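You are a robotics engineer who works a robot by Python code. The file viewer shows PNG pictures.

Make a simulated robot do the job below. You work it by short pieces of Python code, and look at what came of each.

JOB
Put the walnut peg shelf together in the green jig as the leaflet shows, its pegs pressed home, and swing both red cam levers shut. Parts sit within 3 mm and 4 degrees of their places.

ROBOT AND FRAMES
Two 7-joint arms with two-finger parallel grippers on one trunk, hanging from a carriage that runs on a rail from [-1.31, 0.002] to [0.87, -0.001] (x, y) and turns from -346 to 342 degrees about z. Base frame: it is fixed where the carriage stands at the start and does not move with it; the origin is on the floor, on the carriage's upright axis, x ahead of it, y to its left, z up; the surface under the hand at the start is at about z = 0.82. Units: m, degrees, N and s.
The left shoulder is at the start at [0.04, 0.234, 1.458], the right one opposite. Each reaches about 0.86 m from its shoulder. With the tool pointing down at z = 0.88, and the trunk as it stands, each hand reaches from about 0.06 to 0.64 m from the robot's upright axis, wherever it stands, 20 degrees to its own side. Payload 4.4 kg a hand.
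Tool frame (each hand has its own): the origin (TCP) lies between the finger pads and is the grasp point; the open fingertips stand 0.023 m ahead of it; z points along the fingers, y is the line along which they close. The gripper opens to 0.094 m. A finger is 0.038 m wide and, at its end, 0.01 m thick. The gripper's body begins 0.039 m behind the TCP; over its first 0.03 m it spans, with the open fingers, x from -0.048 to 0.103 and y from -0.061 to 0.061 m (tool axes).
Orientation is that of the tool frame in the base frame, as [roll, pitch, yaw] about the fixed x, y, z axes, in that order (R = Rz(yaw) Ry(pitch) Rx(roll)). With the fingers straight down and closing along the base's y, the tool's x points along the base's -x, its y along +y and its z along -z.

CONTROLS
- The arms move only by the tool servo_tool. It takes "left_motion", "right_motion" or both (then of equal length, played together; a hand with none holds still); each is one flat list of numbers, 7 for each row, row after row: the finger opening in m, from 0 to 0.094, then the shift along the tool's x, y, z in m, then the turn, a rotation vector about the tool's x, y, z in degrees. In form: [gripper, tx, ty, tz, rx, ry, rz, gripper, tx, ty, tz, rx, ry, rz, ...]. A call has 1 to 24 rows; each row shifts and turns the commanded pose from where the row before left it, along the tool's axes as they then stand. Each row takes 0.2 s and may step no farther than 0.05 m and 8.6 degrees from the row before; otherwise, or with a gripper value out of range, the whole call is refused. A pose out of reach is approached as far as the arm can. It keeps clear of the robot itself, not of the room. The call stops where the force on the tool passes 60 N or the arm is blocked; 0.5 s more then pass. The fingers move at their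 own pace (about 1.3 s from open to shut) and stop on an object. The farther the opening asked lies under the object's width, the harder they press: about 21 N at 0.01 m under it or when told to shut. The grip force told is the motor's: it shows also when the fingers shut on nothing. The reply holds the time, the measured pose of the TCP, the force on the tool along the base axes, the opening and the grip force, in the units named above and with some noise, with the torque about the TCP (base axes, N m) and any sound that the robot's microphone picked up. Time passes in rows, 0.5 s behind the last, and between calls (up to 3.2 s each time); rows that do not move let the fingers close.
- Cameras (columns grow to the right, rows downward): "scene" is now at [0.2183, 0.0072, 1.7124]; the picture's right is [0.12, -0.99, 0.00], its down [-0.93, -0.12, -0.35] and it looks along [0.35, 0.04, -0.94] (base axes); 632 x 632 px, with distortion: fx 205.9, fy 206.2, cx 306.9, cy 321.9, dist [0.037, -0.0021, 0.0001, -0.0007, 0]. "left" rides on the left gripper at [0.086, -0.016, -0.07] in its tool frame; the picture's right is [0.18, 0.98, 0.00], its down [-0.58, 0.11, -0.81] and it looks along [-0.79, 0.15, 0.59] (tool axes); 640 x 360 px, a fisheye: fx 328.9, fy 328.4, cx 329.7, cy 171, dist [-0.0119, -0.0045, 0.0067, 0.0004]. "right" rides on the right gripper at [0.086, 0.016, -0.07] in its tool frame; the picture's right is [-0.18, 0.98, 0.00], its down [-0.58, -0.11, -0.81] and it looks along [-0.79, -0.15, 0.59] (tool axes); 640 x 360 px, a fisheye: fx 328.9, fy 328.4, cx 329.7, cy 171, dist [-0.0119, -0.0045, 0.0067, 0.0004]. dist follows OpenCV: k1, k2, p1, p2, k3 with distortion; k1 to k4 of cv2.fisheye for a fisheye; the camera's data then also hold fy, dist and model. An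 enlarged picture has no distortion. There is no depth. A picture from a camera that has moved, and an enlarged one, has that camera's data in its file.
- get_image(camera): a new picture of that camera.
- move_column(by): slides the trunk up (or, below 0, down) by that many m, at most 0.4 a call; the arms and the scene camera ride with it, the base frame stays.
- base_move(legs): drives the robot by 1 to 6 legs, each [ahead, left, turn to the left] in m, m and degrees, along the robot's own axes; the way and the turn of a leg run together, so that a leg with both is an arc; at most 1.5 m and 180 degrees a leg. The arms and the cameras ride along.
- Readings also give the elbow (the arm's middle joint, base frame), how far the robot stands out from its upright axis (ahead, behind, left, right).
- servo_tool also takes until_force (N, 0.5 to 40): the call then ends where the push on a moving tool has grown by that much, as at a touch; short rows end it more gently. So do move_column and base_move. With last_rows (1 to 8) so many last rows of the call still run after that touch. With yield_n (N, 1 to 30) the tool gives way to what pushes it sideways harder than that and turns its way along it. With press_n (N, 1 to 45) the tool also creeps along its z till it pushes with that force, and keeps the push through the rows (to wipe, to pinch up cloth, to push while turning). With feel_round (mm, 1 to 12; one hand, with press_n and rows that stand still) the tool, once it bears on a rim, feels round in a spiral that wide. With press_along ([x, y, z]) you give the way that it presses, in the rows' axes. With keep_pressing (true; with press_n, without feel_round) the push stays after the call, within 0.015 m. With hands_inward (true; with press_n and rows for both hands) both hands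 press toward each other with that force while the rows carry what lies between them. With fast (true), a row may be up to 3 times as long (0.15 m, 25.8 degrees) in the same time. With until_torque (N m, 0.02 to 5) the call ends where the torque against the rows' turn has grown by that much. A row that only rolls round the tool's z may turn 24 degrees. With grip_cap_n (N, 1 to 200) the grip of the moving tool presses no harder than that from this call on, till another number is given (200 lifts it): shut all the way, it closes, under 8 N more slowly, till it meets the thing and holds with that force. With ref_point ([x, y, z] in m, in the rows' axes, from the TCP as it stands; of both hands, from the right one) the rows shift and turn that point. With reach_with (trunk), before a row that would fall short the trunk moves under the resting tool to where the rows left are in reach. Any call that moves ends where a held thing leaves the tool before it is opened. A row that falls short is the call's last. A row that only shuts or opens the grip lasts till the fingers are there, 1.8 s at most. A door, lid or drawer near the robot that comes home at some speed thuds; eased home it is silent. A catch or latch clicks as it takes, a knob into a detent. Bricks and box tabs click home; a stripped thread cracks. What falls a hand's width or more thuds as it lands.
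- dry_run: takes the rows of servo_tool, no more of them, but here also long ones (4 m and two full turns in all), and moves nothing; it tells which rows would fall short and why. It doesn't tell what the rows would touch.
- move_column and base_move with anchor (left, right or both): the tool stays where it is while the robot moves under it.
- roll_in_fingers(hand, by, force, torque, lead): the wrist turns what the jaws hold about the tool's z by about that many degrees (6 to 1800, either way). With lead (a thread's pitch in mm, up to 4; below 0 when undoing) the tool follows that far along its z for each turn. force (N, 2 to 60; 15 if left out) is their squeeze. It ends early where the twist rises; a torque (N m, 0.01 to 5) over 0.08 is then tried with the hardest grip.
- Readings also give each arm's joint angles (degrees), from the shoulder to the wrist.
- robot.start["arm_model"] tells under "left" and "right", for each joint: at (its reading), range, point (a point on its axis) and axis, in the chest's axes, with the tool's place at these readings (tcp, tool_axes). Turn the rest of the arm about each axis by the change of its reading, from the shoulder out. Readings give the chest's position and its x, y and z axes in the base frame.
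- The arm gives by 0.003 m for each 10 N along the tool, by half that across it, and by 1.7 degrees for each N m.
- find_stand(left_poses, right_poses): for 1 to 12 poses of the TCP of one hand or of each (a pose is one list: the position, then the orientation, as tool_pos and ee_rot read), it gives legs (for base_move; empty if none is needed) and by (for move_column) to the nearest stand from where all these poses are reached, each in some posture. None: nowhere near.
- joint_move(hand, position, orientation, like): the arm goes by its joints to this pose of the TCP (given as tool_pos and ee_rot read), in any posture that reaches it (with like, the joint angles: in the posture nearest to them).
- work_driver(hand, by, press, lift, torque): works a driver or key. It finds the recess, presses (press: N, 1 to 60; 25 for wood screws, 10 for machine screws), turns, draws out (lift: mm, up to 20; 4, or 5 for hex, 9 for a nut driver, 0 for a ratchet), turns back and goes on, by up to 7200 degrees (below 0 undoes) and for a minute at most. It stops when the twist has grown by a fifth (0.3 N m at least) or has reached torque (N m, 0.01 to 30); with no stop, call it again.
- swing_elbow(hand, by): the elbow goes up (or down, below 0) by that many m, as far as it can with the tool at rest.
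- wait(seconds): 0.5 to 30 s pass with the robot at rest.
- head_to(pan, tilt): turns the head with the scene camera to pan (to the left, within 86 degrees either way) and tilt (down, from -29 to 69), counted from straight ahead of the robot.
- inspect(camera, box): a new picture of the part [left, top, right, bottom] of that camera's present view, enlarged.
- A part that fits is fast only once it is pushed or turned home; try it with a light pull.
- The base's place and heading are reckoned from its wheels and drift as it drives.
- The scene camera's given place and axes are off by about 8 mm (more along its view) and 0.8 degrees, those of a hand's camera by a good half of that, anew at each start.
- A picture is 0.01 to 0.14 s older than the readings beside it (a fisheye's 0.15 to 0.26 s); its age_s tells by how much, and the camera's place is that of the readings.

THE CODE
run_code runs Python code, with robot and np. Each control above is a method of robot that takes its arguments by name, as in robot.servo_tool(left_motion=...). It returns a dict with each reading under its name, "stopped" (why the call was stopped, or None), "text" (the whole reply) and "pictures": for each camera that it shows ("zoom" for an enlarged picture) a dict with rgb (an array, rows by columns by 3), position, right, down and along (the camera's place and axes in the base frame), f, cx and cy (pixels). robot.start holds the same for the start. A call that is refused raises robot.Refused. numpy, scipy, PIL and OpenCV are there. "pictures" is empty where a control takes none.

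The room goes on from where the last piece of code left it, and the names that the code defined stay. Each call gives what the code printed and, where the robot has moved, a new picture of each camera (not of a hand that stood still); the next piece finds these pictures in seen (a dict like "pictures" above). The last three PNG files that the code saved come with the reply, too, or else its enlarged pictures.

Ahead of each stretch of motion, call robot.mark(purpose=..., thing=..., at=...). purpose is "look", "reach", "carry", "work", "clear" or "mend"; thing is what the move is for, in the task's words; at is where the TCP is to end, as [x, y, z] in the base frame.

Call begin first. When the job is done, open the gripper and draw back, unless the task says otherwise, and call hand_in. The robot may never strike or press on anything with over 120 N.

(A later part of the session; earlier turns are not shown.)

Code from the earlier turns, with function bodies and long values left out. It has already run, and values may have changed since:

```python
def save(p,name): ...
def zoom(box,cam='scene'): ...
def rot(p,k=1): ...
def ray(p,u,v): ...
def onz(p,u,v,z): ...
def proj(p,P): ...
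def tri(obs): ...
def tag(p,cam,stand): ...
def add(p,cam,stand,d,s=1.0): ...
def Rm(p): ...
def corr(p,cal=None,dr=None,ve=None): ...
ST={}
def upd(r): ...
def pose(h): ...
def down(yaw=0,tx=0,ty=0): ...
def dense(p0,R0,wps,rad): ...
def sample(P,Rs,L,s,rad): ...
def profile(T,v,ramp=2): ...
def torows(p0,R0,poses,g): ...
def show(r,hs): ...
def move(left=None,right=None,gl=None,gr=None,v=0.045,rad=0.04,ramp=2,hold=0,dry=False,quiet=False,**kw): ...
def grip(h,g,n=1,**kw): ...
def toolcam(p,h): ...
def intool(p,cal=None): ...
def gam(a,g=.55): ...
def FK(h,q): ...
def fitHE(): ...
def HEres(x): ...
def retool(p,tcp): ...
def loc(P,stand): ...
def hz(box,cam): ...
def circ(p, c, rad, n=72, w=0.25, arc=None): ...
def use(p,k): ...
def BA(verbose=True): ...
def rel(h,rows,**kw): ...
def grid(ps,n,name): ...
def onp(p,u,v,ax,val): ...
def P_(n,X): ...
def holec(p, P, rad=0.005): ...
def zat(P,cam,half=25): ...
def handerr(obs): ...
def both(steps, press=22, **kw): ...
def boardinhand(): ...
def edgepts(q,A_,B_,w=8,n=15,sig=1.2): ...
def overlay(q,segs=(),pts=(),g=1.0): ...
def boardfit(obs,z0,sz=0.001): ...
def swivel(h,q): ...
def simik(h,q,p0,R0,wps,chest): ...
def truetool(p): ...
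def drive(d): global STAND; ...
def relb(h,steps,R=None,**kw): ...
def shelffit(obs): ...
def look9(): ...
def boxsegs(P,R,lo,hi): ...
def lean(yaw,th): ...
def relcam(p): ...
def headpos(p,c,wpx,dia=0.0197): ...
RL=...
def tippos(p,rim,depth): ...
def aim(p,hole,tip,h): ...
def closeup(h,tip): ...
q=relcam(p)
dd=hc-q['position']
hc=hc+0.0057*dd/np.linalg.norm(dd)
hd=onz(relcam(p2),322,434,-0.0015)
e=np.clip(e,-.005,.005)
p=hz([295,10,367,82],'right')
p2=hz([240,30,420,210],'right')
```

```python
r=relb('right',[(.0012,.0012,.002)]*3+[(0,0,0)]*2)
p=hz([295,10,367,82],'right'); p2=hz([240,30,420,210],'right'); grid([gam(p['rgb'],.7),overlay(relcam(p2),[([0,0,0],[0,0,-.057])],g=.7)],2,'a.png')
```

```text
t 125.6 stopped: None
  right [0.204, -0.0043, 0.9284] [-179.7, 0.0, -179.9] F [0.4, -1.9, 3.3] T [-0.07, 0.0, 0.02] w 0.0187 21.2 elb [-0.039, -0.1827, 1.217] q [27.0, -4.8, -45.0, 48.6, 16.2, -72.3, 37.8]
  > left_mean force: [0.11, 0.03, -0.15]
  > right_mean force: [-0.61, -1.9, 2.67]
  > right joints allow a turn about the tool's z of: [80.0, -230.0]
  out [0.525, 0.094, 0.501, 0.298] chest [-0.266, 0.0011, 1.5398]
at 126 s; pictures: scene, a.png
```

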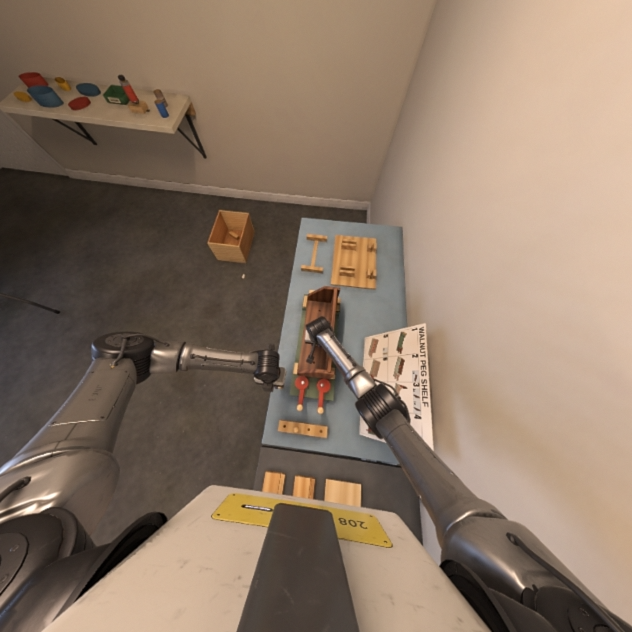

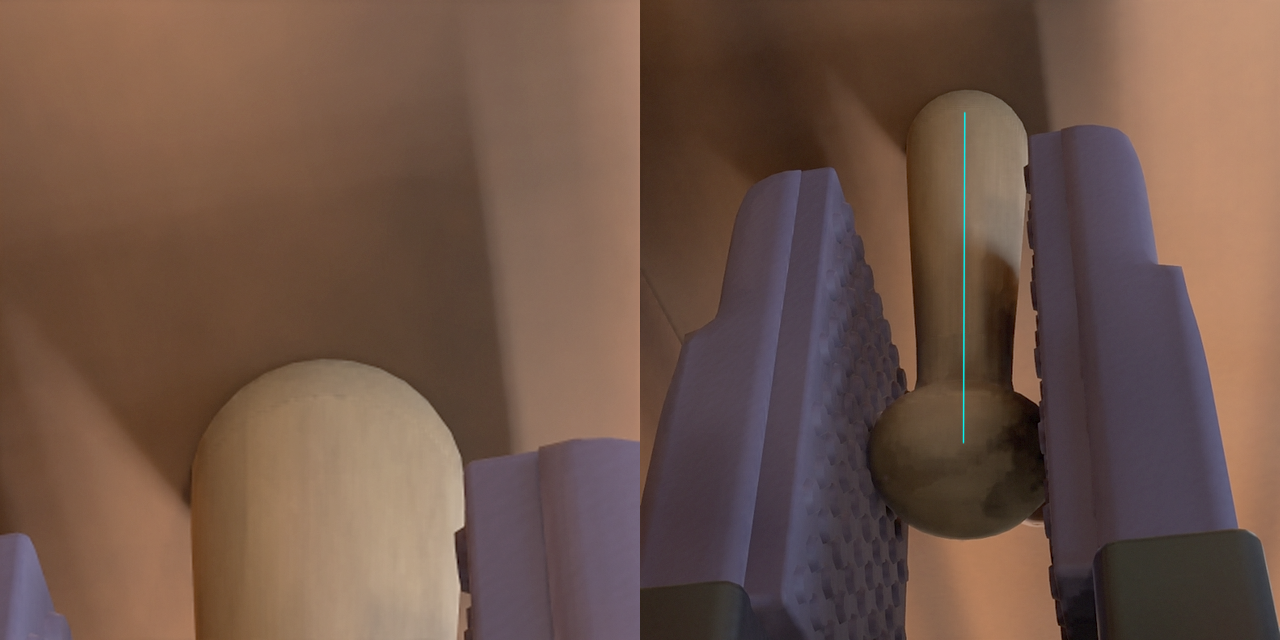

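```python
r=relb('right',[(0,0,.0014)]*2+[(0,0,0)]*3)
p=hz([295,10,367,82],'right'); p2=hz([240,30,420,210],'right'); grid([gam(p['rgb'],.7),overlay(relcam(p2),[([0,0,0],[0,0,-.057])],g=.7)],2,'a.png')
```

```text
t 126.7 stopped: None
  right [0.2037, -0.0042, 0.9284] [-179.8, 0.0, -179.9] F [0.5, -1.8, -3.8] T [-0.08, 0.0, 0.03] w 0.0187 21.5 elb [-0.0393, -0.1813, 1.2188] q [27.0, -4.7, -45.0, 48.7, 16.2, -72.3, 37.8]
  > left_mean force: [-0.32, 0.17, -0.27]
  > right_mean force: [1.09, -1.52, -3.38]
  > right joints allow a turn about the tool's z of: [80.0, -230.0]
  out [0.525, 0.094, 0.501, 0.298] chest [-0.2662, 0.0011, 1.5398]
at 127 s; pictures: scene, a.png
```

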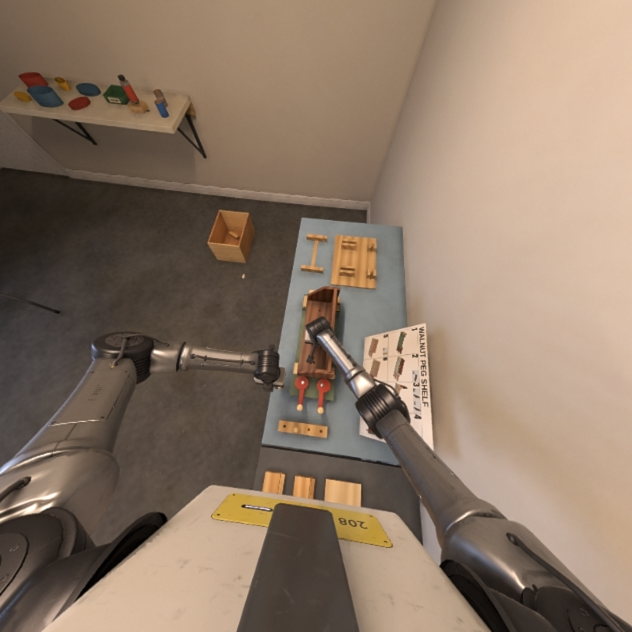

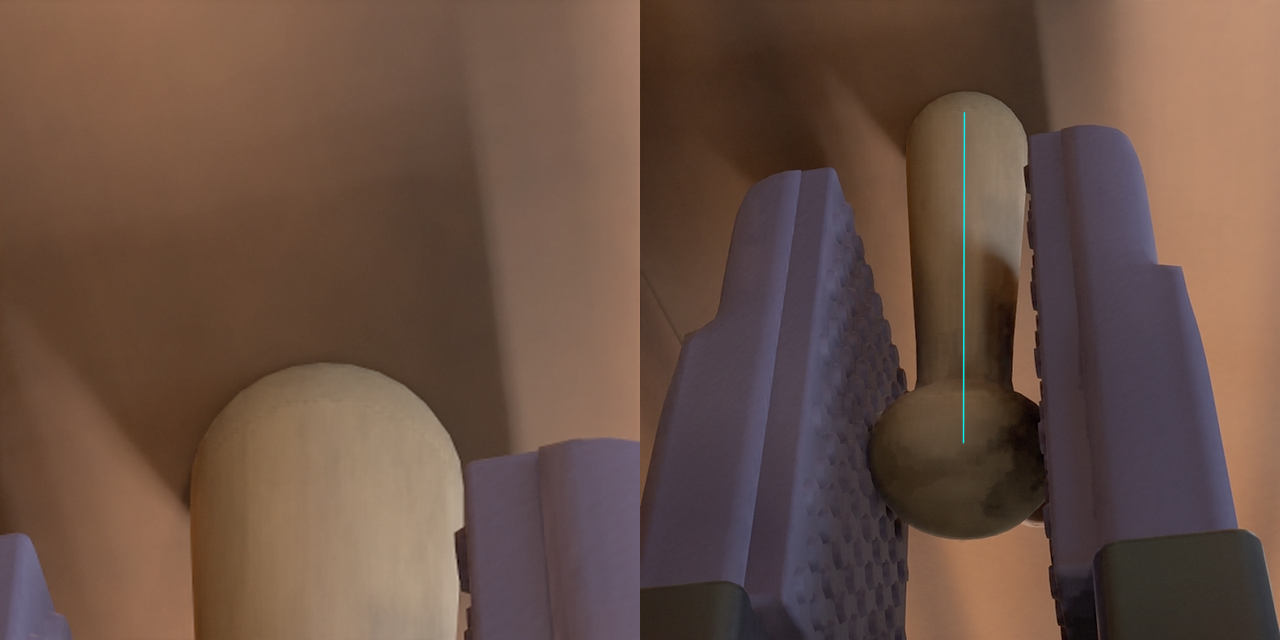

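```python
ch=np.array(ST['chest position'])
wr=[([0.2037,-0.003,1.06],down()),([0.29,-0.20,1.075],down())]
wl=[([0.128,0.14,1.0],RL),([0.121,-0.003,0.98],RL)]
q=simik('right',ST['right_joint angles'],*pose('right'),wr,ch)
if 'every row' in move(left=wl,right=wr,dry=True) and FK('right',q)[2][3][1]>-0.34:
    robot.mark(purpose='clear',thing='peg in hole 2',at=[0.29,-0.20,1.075])
    grip('right',0.034)
    robot.mark(purpose='carry',thing='peg to hole 1 of the back board',at=[0.121,-0.003,0.934])
    r=move(left=wl,right=wr,rad=0.025,hold=2,v=.04)
    O2={'a':hz([255,0,395,70],'left'),'b':hz([240,10,420,210],'left')}; grid([gam(O2['a']['rgb'],.8),overlay(relcam(O2['b']),[([0,0,0],[0,0,-.063])],g=.8)],2,'a.png')
```

```text
right q [ 32.  17. -33.  73.  29. -94.  25.] elbow end [-0.0126 -0.3236  1.2441] y range -0.324 -0.182 zmin 1.21 (-34.6, 0.599)
10 rows; every row is in reach
t 127.7 stopped: None
  right [0.2049, -0.003, 0.9292] [-179.8, 0.1, -179.9] F [-0.3, 0.0, -0.3] T [-0.01, 0.0, 0.06] w 0.0343 0.1 elb [-0.0393, -0.1813, 1.2188] q [26.9, -4.7, -45.0, 49.2, 16.2, -72.6, 37.9]
  > left_mean force: [-0.08, 0.02, -0.47]
  > right_mean force: [0.62, -0.63, -2.22]
  > right joints allow a turn about the tool's z of: [80.0, -230.0]
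  out [0.525, 0.094, 0.502, 0.298] chest [-0.2661, 0.0013, 1.5399]
t 130.5 stopped: None
  left [0.1226, -0.0033, 0.9795] [-179.8, 11.8, 0.0] F [0.4, 0.6, 0.3] T [-0.01, -0.03, 0.02] w 0.0183 20.8 elb [0.0503, 0.2681, 1.2885] q [48.5, 9.8, -98.1, 72.4, 64.5, -70.0, -110.8]
  right [0.2897, -0.2018, 1.0725] [179.7, -0.3, -179.9] F [-0.4, -0.4, -0.1] T [0.02, 0.01, 0.0] w 0.0343 0.0 elb [-0.012, -0.3233, 1.2421] q [31.7, 16.3, -32.6, 72.9, 29.5, -93.7, 24.3]
  > left_mean force: [-0.06, -0.15, 0.22]
  > right_mean force: [-0.15, 0.06, 0.04]
  > left joints allow a turn about the tool's z of: [60.0, -320.0]
  > right joints allow a turn about the tool's z of: [180.0, -220.0]
  out [0.609, 0.094, 0.341, 0.403] chest [-0.2661, 0.0012, 1.5399]
at 131 s; pictures: scene, right, left, a.png
```

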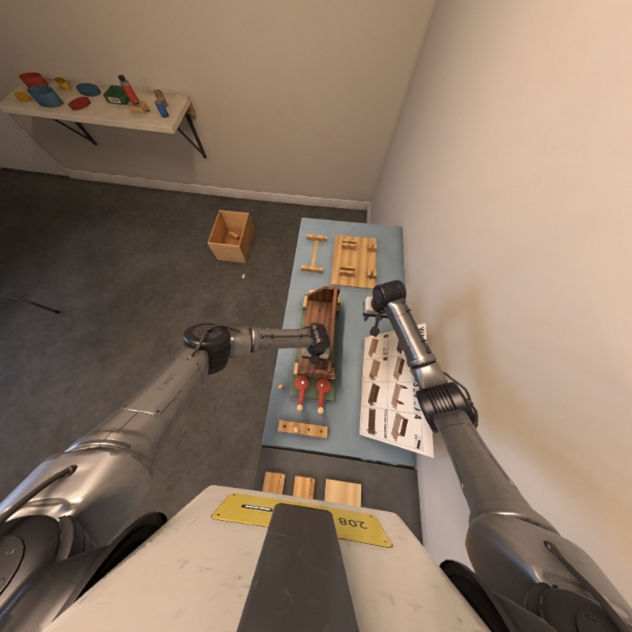

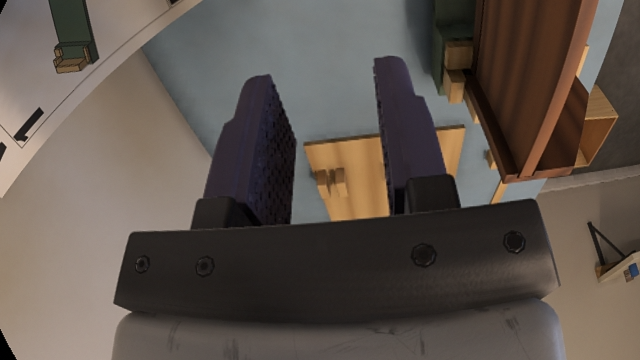

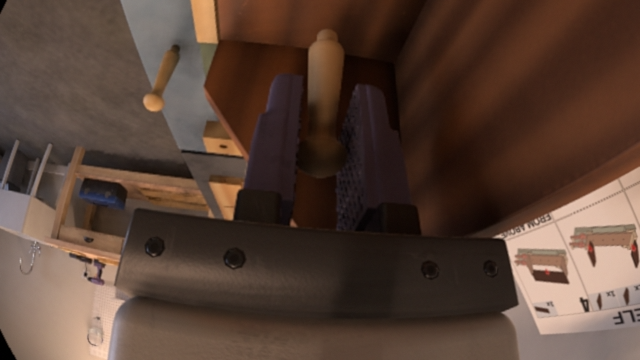

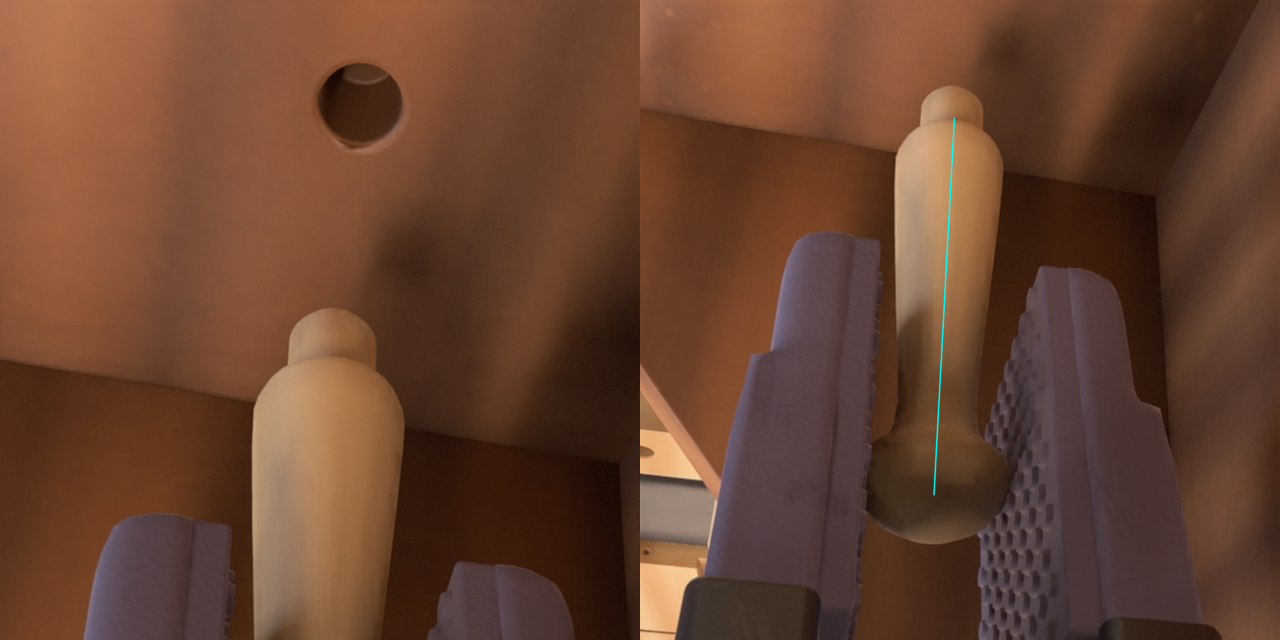

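```python
def drift(h,q,wts=(1,1,1,1,1,1,1)):
    t=FK(h,q)[0]; J=np.stack([(FK(h,np.array(q)+np.eye(7)[i]*.01)[0]-t)/np.radians(.01) for i in range(7)],1); return J@np.diag(wts)@J.T@[0,0,1]
print(drift('right',[26.6,-3.8,-45.2,52.1,16.5,-74.5,38.4]),drift('right',[26.6,-3.8,-45.2,52.1,16.5,-74.5,38.4],(1,1,2,2,4,4,4)))
tipL=tippos(O2['a'],(335,308),0.065); d=aim(O2['a'],(360,106),tipL,'left')
dz=d[2]+0.003
if np.abs(d[:2]).max()<0.005:
    r=relb('left',[(d[0],d[1],dz*.3),(0,0,dz*.3),(0,0,dz*.25),(0,0,dz*.15),(0,0,0),(0,0,0)])
    p=closeup('left',tipL); print(drift('left',ST['left_joint angles']),drift('left',ST['left_joint angles'],(1,1,2,2,4,4,4)))
```

```text
[0.2927 0.2144 0.3198] [0.3474 0.2786 0.4109]
hole [-0.0001 -0.0014 -0.1035] tip [-0.0007  0.0002 -0.065 ] delta mm [  0.6449  -1.5693 -38.5   ]
t 131.8 stopped: None
  left [0.1236, -0.0043, 0.9458] [-179.8, 11.8, -0.1] F [-0.5, -0.6, -0.6] T [-0.01, 0.01, -0.02] w 0.0183 20.5 elb [0.0364, 0.2512, 1.2752] q [45.7, 7.1, -98.3, 64.3, 64.1, -66.6, -114.9]
  > left_mean force: [-0.08, -0.37, 0.0]
  > right_mean force: [0.18, 0.28, -0.25]
  > left joints allow a turn about the tool's z of: [60.0, -320.0]
  out [0.609, 0.094, 0.325, 0.403] chest [-0.2661, 0.0013, 1.5399]
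[ 0.1879 -0.1961  0.2228] [ 0.1875 -0.2812  0.2982]
at 132 s; pictures: scene, left, a.png
```

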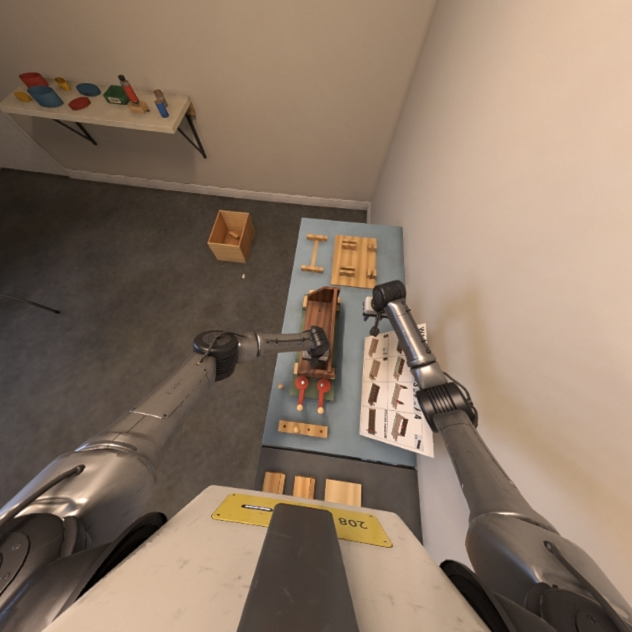

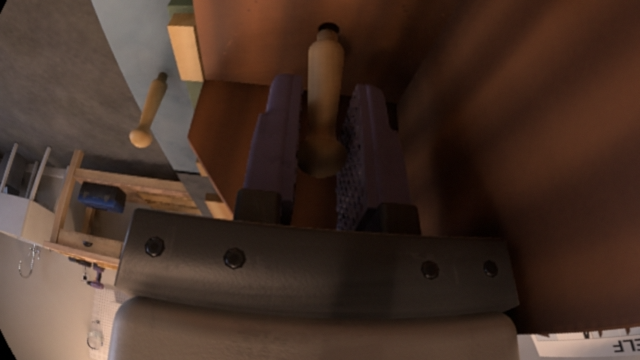

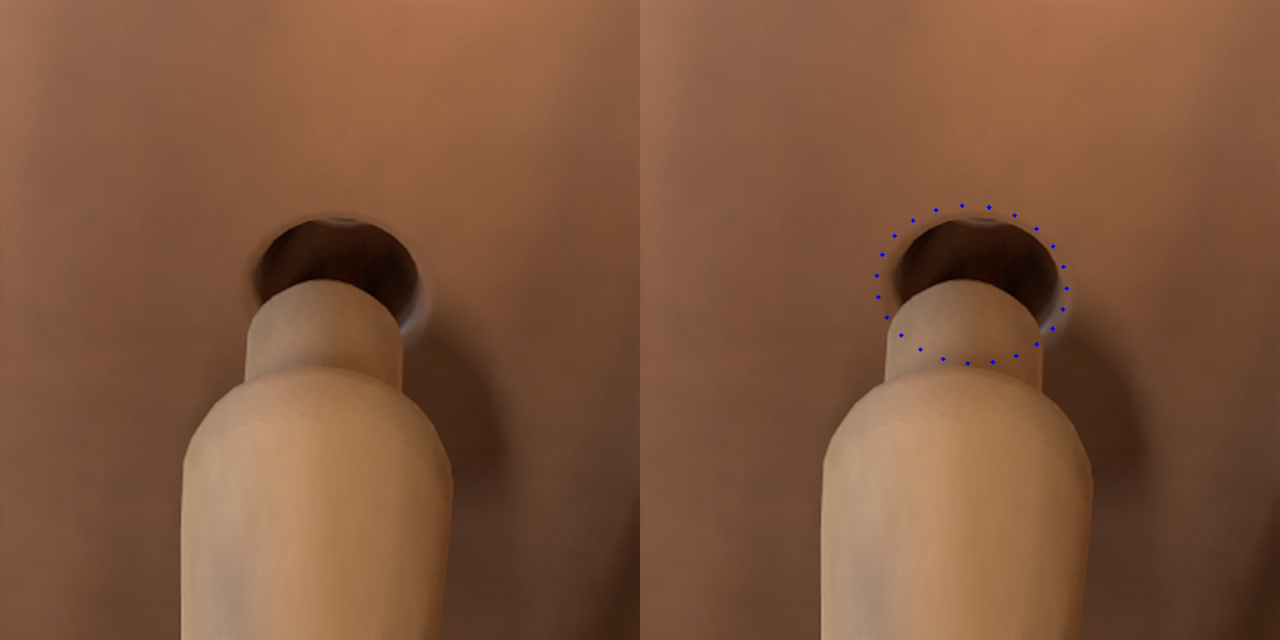

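```python
def pegview():
    p=hz([290,0,362,72],'left'); p2=hz([240,10,420,210],'left'); grid([gam(p['rgb'],.7),overlay(relcam(p2),[([0,0,0],[0,0,-.057])],g=.7)],2,'a.png'); return p,p2
d=aim(p,(340,290),tipL,'left')
r=relb('left',[(d[0],d[1],-.002)]+[(0,0,-.002)]*6,until_force=4)
p,p2=pegview()
```

```text
hole [-0.0009 -0.0003 -0.0698] tip [-0.0007  0.0002 -0.065 ] delta mm [-0.105  -0.5646 -4.8   ]
t 133.3 stopped: stopped in row 5 (left hand): the force on the tool changed by as much as was asked; the commanded pose now lies on the row's line, as far along as the tool got
  left [0.1226, -0.0048, 0.9392] [-179.8, 11.8, -0.1] F [-0.2, 0.6, -0.9] T [-0.03, 0.04, -0.06] w 0.0183 21.1 elb [0.0384, 0.2474, 1.2695] q [45.3, 6.4, -98.2, 62.8, 64.1, -66.2, -115.6]
  > left joints allow a turn about the tool's z of: [60.0, -320.0]
  > stopped in row 5 (left hand): the force on the tool changed by as much as was asked; the commanded pose now lies on the row's line, as far along as the tool got
  out [0.609, 0.094, 0.321, 0.403] chest [-0.2661, 0.0013, 1.5399]
at 133 s; pictures: scene, left, a.png
```

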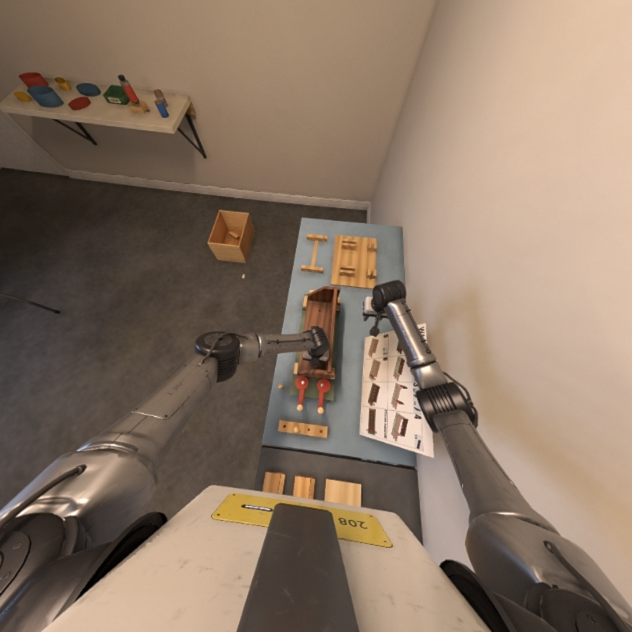

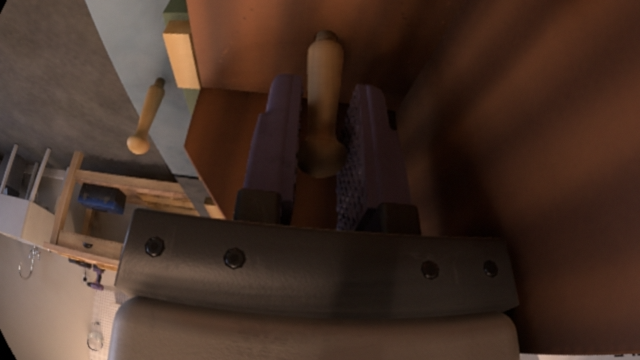

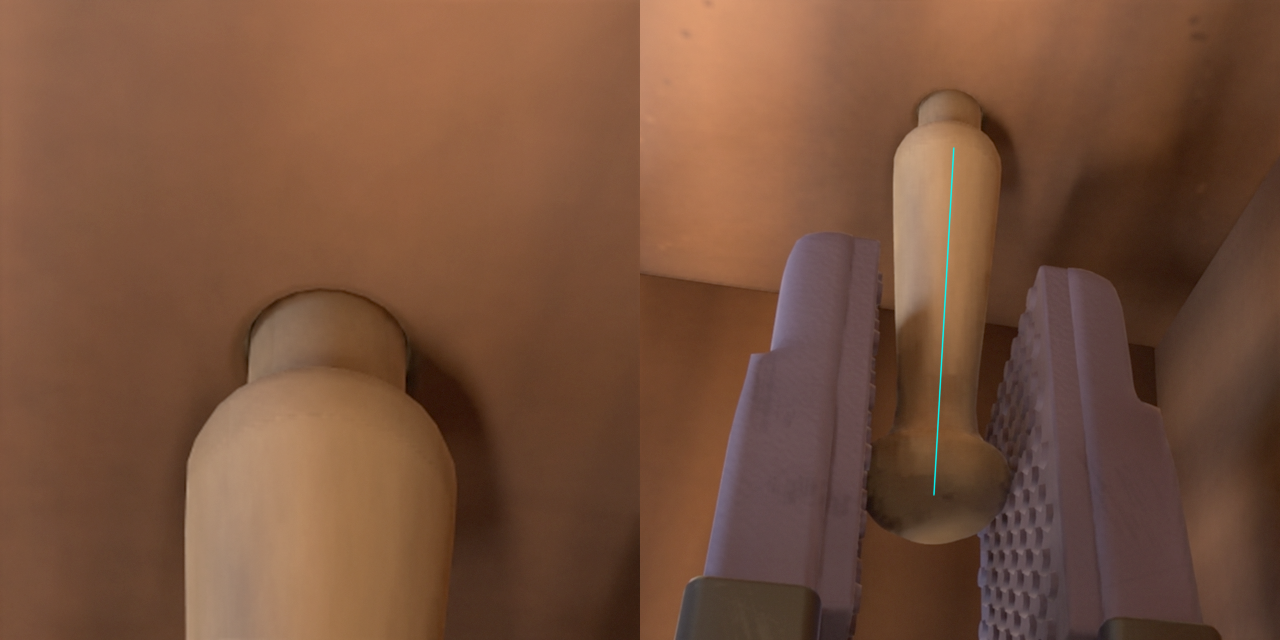

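```python
def press(h,comp,n=18,hold=4):
    R=pose(h)[1]
    return relb(h,[(comp[0]*k,comp[1]*k,0) for k in(.35,.3,.2,.15)]+[(0,0,0)]*hold,press_n=n,press_along=list(map(float,R.inv().apply([0,0,-1]))))
robot.mark(purpose='work',thing='peg in hole 1, pressed home',at=[0.122,-0.004,0.932])
comp=np.array([-.0023,.0033])
r=press('left',comp); p,p2=pegview()
```

```text
t 135.1 stopped: None
  left [0.1224, -0.0021, 0.9318] [179.9, 11.6, 0.0] F [0.0, 0.4, 12.3] T [-0.09, -0.05, 0.01] w 0.0183 21.9 elb [0.0313, 0.2431, 1.2666] q [44.5, 6.2, -98.2, 61.3, 63.9, -65.0, -116.6]
  > left_mean force: [0.3, -0.45, 12.82]
  > right_mean force: [0.13, -0.25, -0.17]
  > left joints allow a turn about the tool's z of: [60.0, -320.0]
  > heard: snap
  out [0.609, 0.094, 0.319, 0.403] chest [-0.2657, 0.0012, 1.5399]
at 135 s; pictures: scene, left, a.png
```

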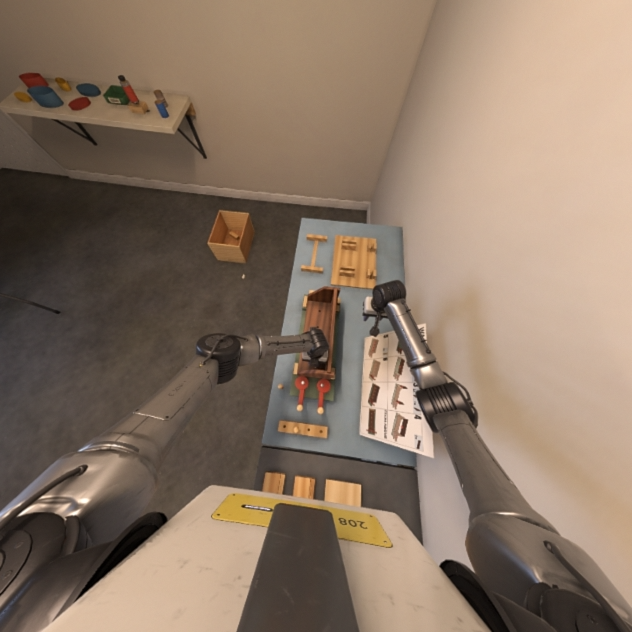

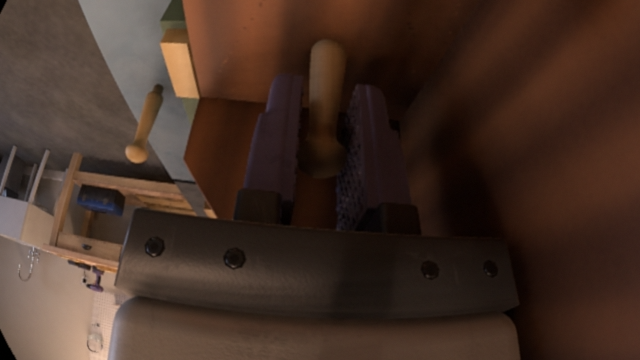

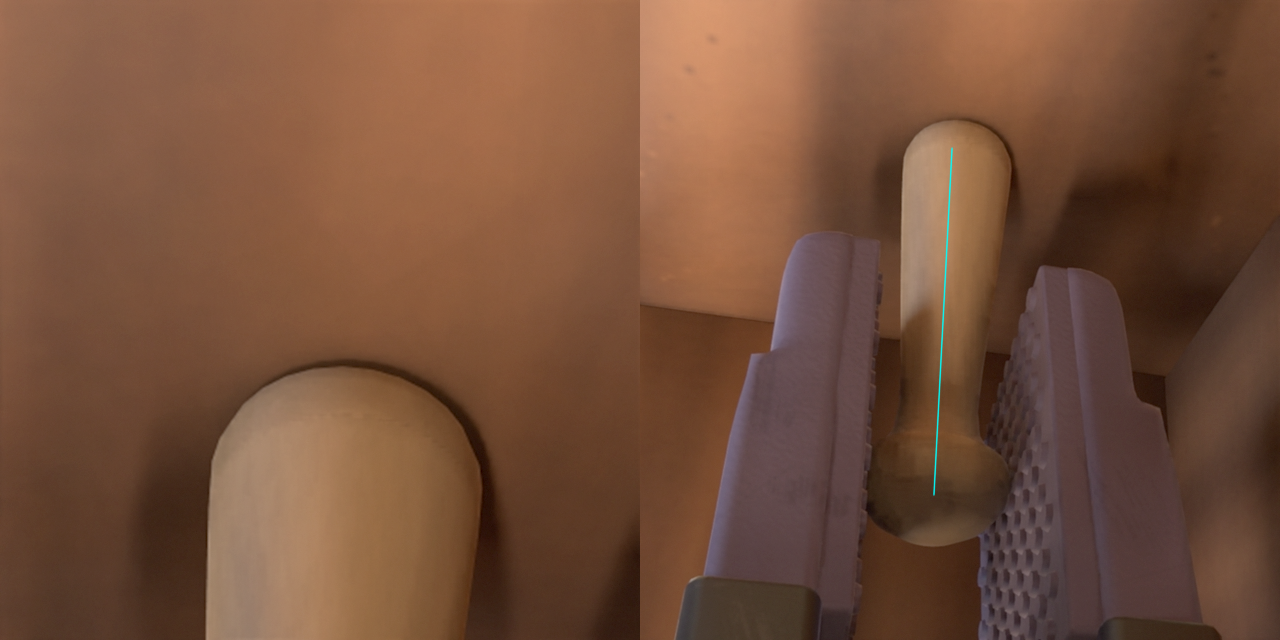

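```python
def pull(h,comp,up): return relb(h,[(-comp[0]/3,-comp[1]/3,up/3)]*3+[(0,0,0)]*3)
r=pull('left',comp,0.0052); p,p2=pegview()
```

```text
t 136.3 stopped: None
  left [0.1226, -0.0026, 0.9318] [-179.5, 11.9, 0.0] F [-0.5, 1.6, -1.2] T [0.09, 0.03, 0.02] w 0.0183 21.2 elb [0.0337, 0.2412, 1.268] q [44.5, 5.8, -98.2, 60.8, 64.0, -65.5, -116.7]
  > left_mean force: [-0.24, 1.03, 0.75]
  > right_mean force: [0.26, 0.09, 0.08]
  > left joints allow a turn about the tool's z of: [60.0, -320.0]
  out [0.609, 0.094, 0.317, 0.403] chest [-0.2661, 0.0015, 1.5398]
at 136 s; pictures: scene, a.png
```

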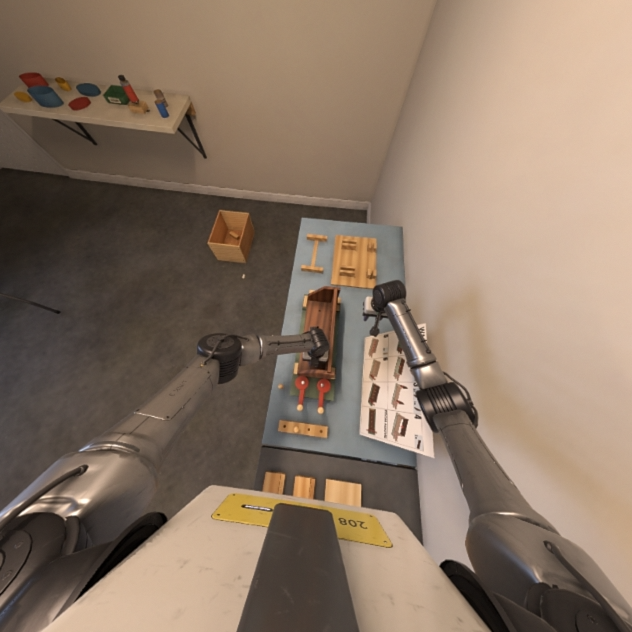

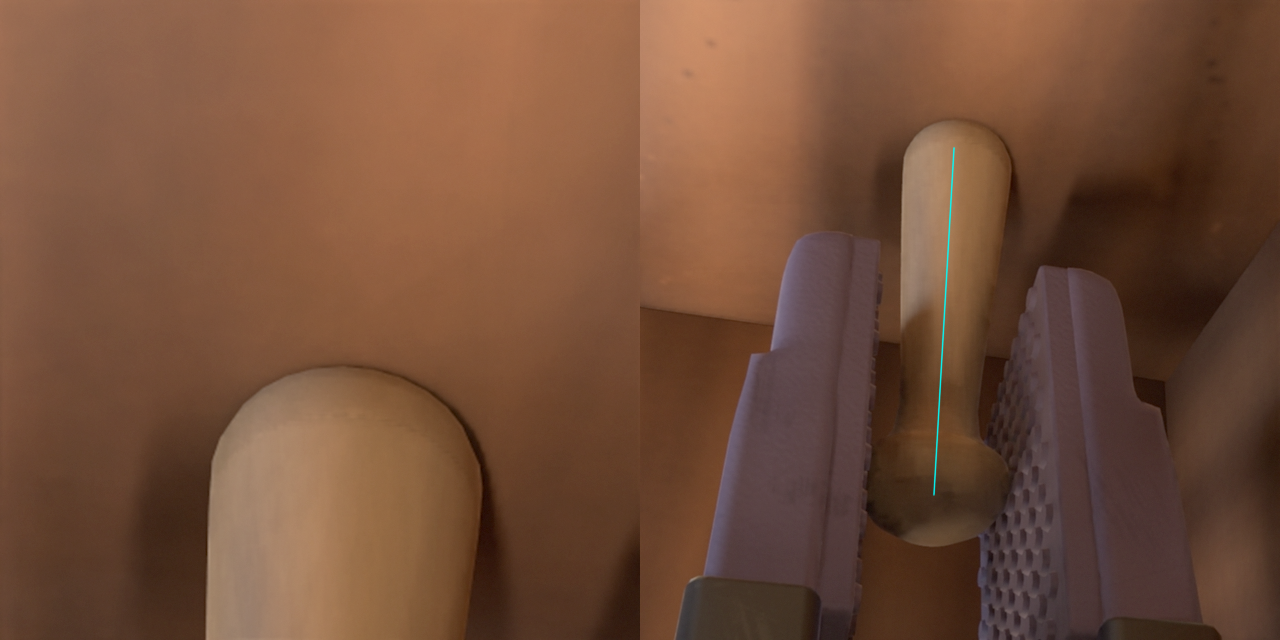

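```python
r=relb('left',[(0,0,.0014)]+[(0,0,0)]*3)
R3h=lean(-90,12); ch=np.array(ST['chest position'])
w=[([0.1235,-0.002,1.062],RL),([-0.1457,0.0382,1.03],R3h),([-0.1457,0.0382,0.95],R3h)]
simik('left',ST['left_joint angles'],*pose('left'),w,ch)
if r['left_mean force'][2]<-2 and 'every row' in move(left=w,dry=True):
    robot.mark(purpose='clear',thing='peg in hole 1',at=[0.123,-0.002,1.06])
    grip('left',0.036)
    robot.mark(purpose='reach',thing='peg in the peg block',at=[-0.146,0.038,0.902])
    r=move(left=w,rad=0.025,hold=2)
    N3=hz([260,0,400,140],'left'); N3s=hz([290,320,350,380],'scene'); grid([N3,N3s],2,'a.png')
```

```text
t 137.2 stopped: None
  left [0.1229, -0.0032, 0.9324] [-179.6, 11.8, -0.1] F [-0.6, 1.6, -3.9] T [0.09, 0.0, -0.01] w 0.0183 21.3 elb [0.0337, 0.2412, 1.268] q [44.6, 5.8, -98.2, 60.8, 63.9, -65.5, -116.6]
  > left_mean force: [0.36, 1.17, -3.17]
  > right_mean force: [0.13, 0.03, 0.2]
  > left joints allow a turn about the tool's z of: [60.0, -320.0]
  out [0.609, 0.094, 0.317, 0.403] chest [-0.2662, 0.0015, 1.5398]
left q [ 11.  28. -90. 107.  11. -67.  -2.] elbow end [-0.161   0.3851  1.2012] y range 0.241 0.397 zmin 1.201 (28.5, 0.468)
19 rows; every row is in reach
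t 138.2 stopped: None
  left [0.1229, -0.0037, 0.9333] [-179.7, 11.7, 0.0] F [-0.2, -0.1, 0.5] T [0.0, -0.02, -0.01] w 0.0361 0.0 elb [0.0324, 0.2419, 1.2688] q [44.7, 5.7, -98.1, 60.7, 64.0, -65.6, -116.7]
  > left_mean force: [-0.29, 0.71, -1.21]
  > right_mean force: [0.16, -0.11, -0.09]
  > left joints allow a turn about the tool's z of: [60.0, -320.0]
  out [0.609, 0.094, 0.316, 0.403] chest [-0.2661, 0.0013, 1.5399]
t 142.5 stopped: None
  left [-0.1454, 0.038, 0.9501] [-179.8, 12.0, 89.9] F [0.0, -0.5, 0.8] T [0.04, -0.01, 0.02] w 0.0361 0.0 elb [-0.1673, 0.3865, 1.2005] q [10.2, 28.3, -89.4, 107.3, 11.5, -67.3, -2.8]
  > left_mean force: [0.18, -0.2, -0.5]
  > right_mean force: [-0.12, 0.23, 0.31]
  > left joints allow a turn about the tool's z of: [230.0, -200.0]
  out [0.609, 0.094, 0.445, 0.403] chest [-0.266, 0.0007, 1.5398]
at 143 s; pictures: scene, left, a.png
```

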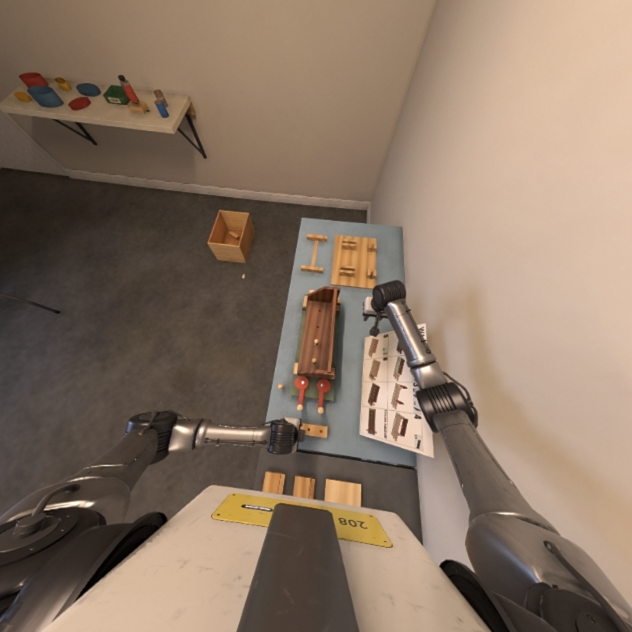

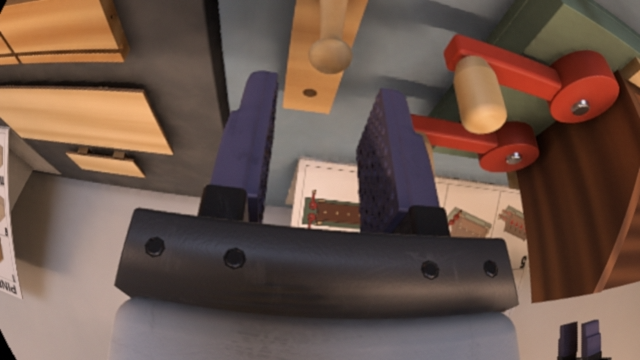

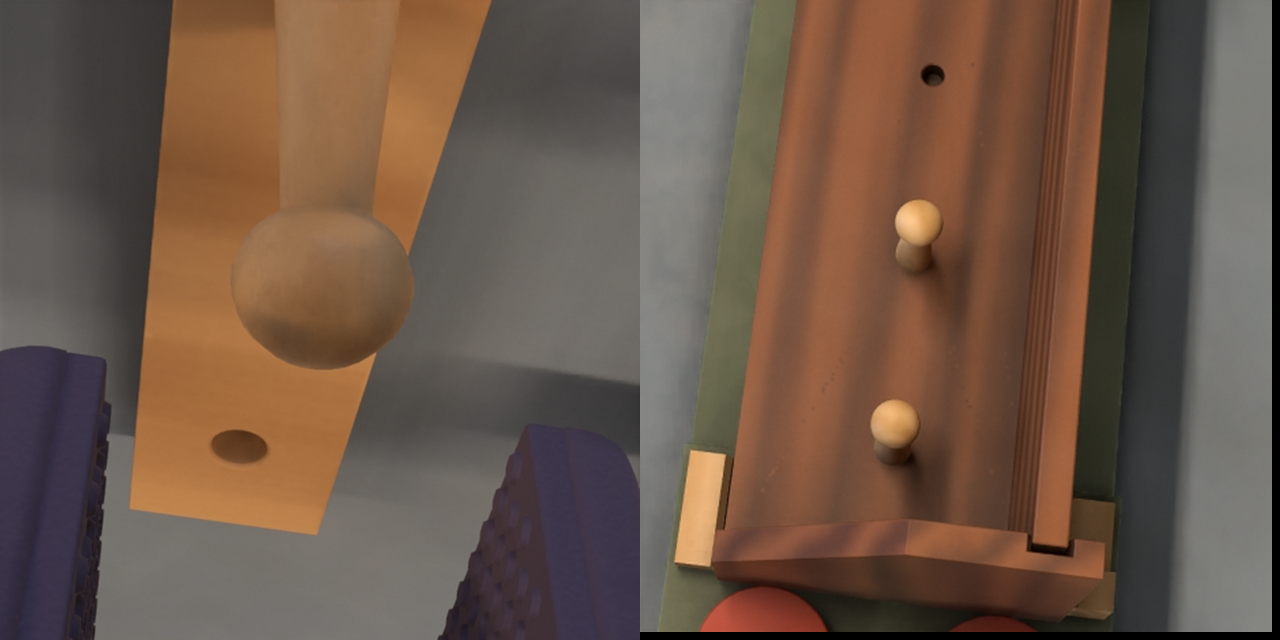

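```python
D=onz(relcam(N3),322,286,0.8995-ST['left_tool_pos'][2]); D2_=headpos(N3,(322,286),183); print(D,D2_)
KN=hz([430,20,630,180],'left')
q=corr(N3s); print('pegs',onz(q,255,424,.932),onz(q,279,223,.932),'hole3',onz(q,292.5,75,.876))
D=(D+D2_)/2
if np.abs(D[:2]).max()<0.006:
    r=move(left=[(pose('left')[0]+D+[0,0,.003],pose('left')[1])],hold=2,v=.03)
    p2=hz([240,10,420,210],'left'); grid([overlay(relcam(p2),[([0,0,0],[0,0,-.057])],g=.8),KN],2,'a.png')
```

```text
[ 0.0013  0.001  -0.0506] [ 0.0018 -0.0021 -0.0537]
pegs [ 0.1198 -0.0027  0.932 ] [ 0.2032 -0.0035  0.932 ] hole3 [ 0.2885 -0.0032  0.876 ]
t 143.8 stopped: None
  left [-0.1448, 0.0374, 0.9004] [-179.8, 12.0, 89.9] F [-0.6, 0.8, 0.5] T [0.01, -0.01, 0.04] w 0.0361 0.0 elb [-0.1663, 0.3649, 1.1964] q [10.1, 25.6, -90.5, 96.5, 11.5, -59.2, -3.4]
  > left_mean force: [-0.21, 0.09, -0.5]
  > right_mean force: [-0.09, -0.29, -0.56]
  > left joints allow a turn about the tool's z of: [220.0, -200.0]
  out [0.609, 0.094, 0.432, 0.403] chest [-0.266, 0.0007, 1.5399]
at 144 s; pictures: scene, left, a.png
```

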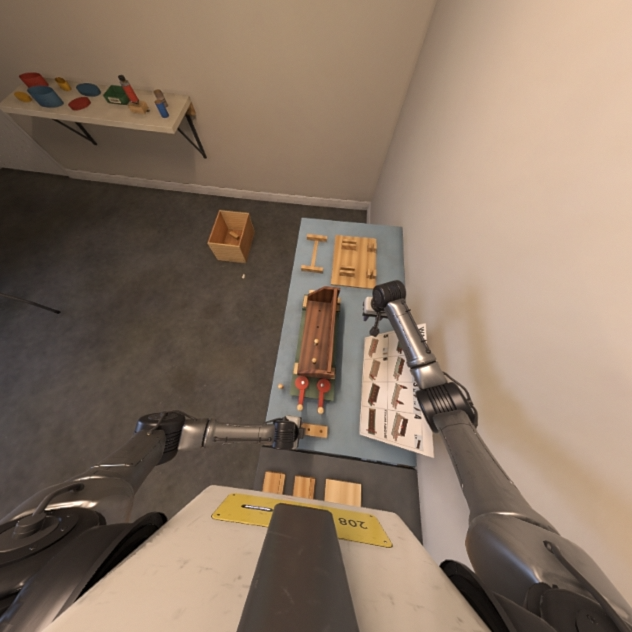

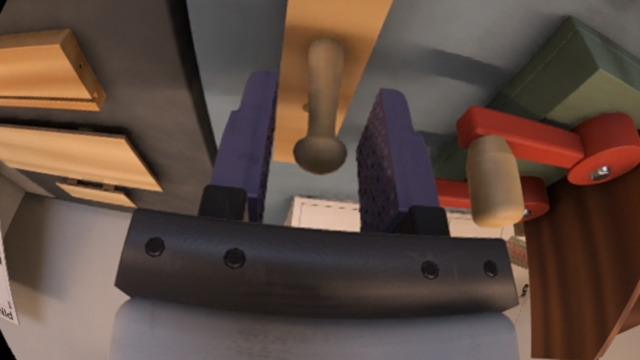

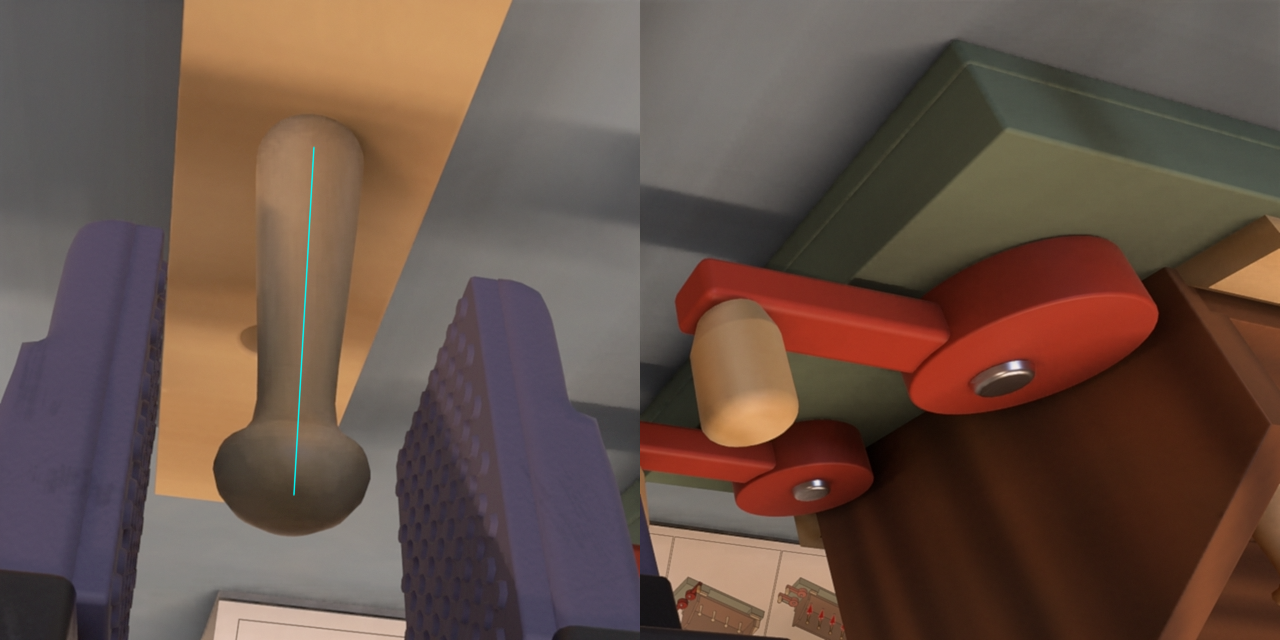

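```python
r=grip('left',0.0)
pL,RL=pose('left')
w=[(pL+[0,0,.12],RL),([0.119,0.105,1.02],RL)]
if 0.016<r['left_width']<0.021 and 'every row' in move(left=w,dry=True):
    robot.mark(purpose='carry',thing='peg to hole 3 of the back board',at=[0.289,-0.003,0.934])
    r=move(left=w,rad=0.03)
    if not r['stopped']:
        r=drive(0.17)
        r=move(left=[([0.2886,-0.003,0.975],RL)],hold=2,v=.04)
        O3={'a':hz([255,0,395,70],'left'),'b':hz([240,10,420,210],'left')}; grid([gam(O3['a']['rgb'],.8),overlay(relcam(O3['b']),[([0,0,0],[0,0,-.063])],g=.8)],2,'a.png')
```

```text
t 144.8 stopped: None
  left [-0.1447, 0.0374, 0.9004] [-179.8, 12.0, 89.9] F [-0.2, -0.1, 0.1] T [-0.03, 0.0, 0.0] w 0.0185 21.1 elb [-0.1663, 0.3649, 1.1964] q [10.1, 25.6, -90.5, 96.5, 11.5, -59.2, -3.4]
  > left_mean force: [0.05, -0.02, 0.25]
  > right_mean force: [0.02, 0.27, -0.03]
  > left joints allow a turn about the tool's z of: [220.0, -200.0]
  out [0.609, 0.094, 0.432, 0.403] chest [-0.266, 0.0007, 1.5399]
11 rows; every row is in reach
t 147.5 stopped: None
  left [0.1181, 0.1072, 1.0201] [-179.8, 12.0, 89.9] F [-0.1, 1.0, -0.1] T [-0.01, 0.02, -0.02] w 0.0185 20.8 elb [-0.0371, 0.4121, 1.2675] q [34.3, 32.9, -76.6, 97.6, 47.7, -67.1, -27.4]
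  > left joints allow a turn about the tool's z of: [190.0, -250.0]
  out [0.609, 0.094, 0.487, 0.403] chest [-0.2661, 0.0007, 1.5397]
t 149.2 stopped: None
  right [0.4597, -0.2017, 1.0741] [179.7, -0.3, -179.9] F [0.7, -0.5, -0.2] T [0.0, -0.01, 0.02] w 0.0343 0.0 elb [0.1594, -0.3232, 1.242] q [31.7, 16.3, -32.6, 72.9, 29.4, -93.6, 24.3]
  out [0.609, 0.094, 0.487, 0.403] chest [-0.0969, -0.0006, 1.5396]
t 150.7 stopped: None
  left [0.2888, -0.0013, 0.9731] [-179.8, 11.9, 89.9] F [-0.5, -1.1, -0.4] T [-0.01, 0.03, -0.06] w 0.0185 21.2 elb [0.1509, 0.3102, 1.2341] q [33.1, 16.3, -78.9, 81.8, 42.1, -65.3, -25.1]
  > left_mean force: [0.27, -0.39, -0.46]
  > right_mean force: [0.16, 0.07, 0.02]
  > left joints allow a turn about the tool's z of: [190.0, -210.0]
  out [0.609, 0.094, 0.384, 0.403] chest [-0.0969, -0.0009, 1.5392]
at 151 s; pictures: scene, right, left, a.png
```

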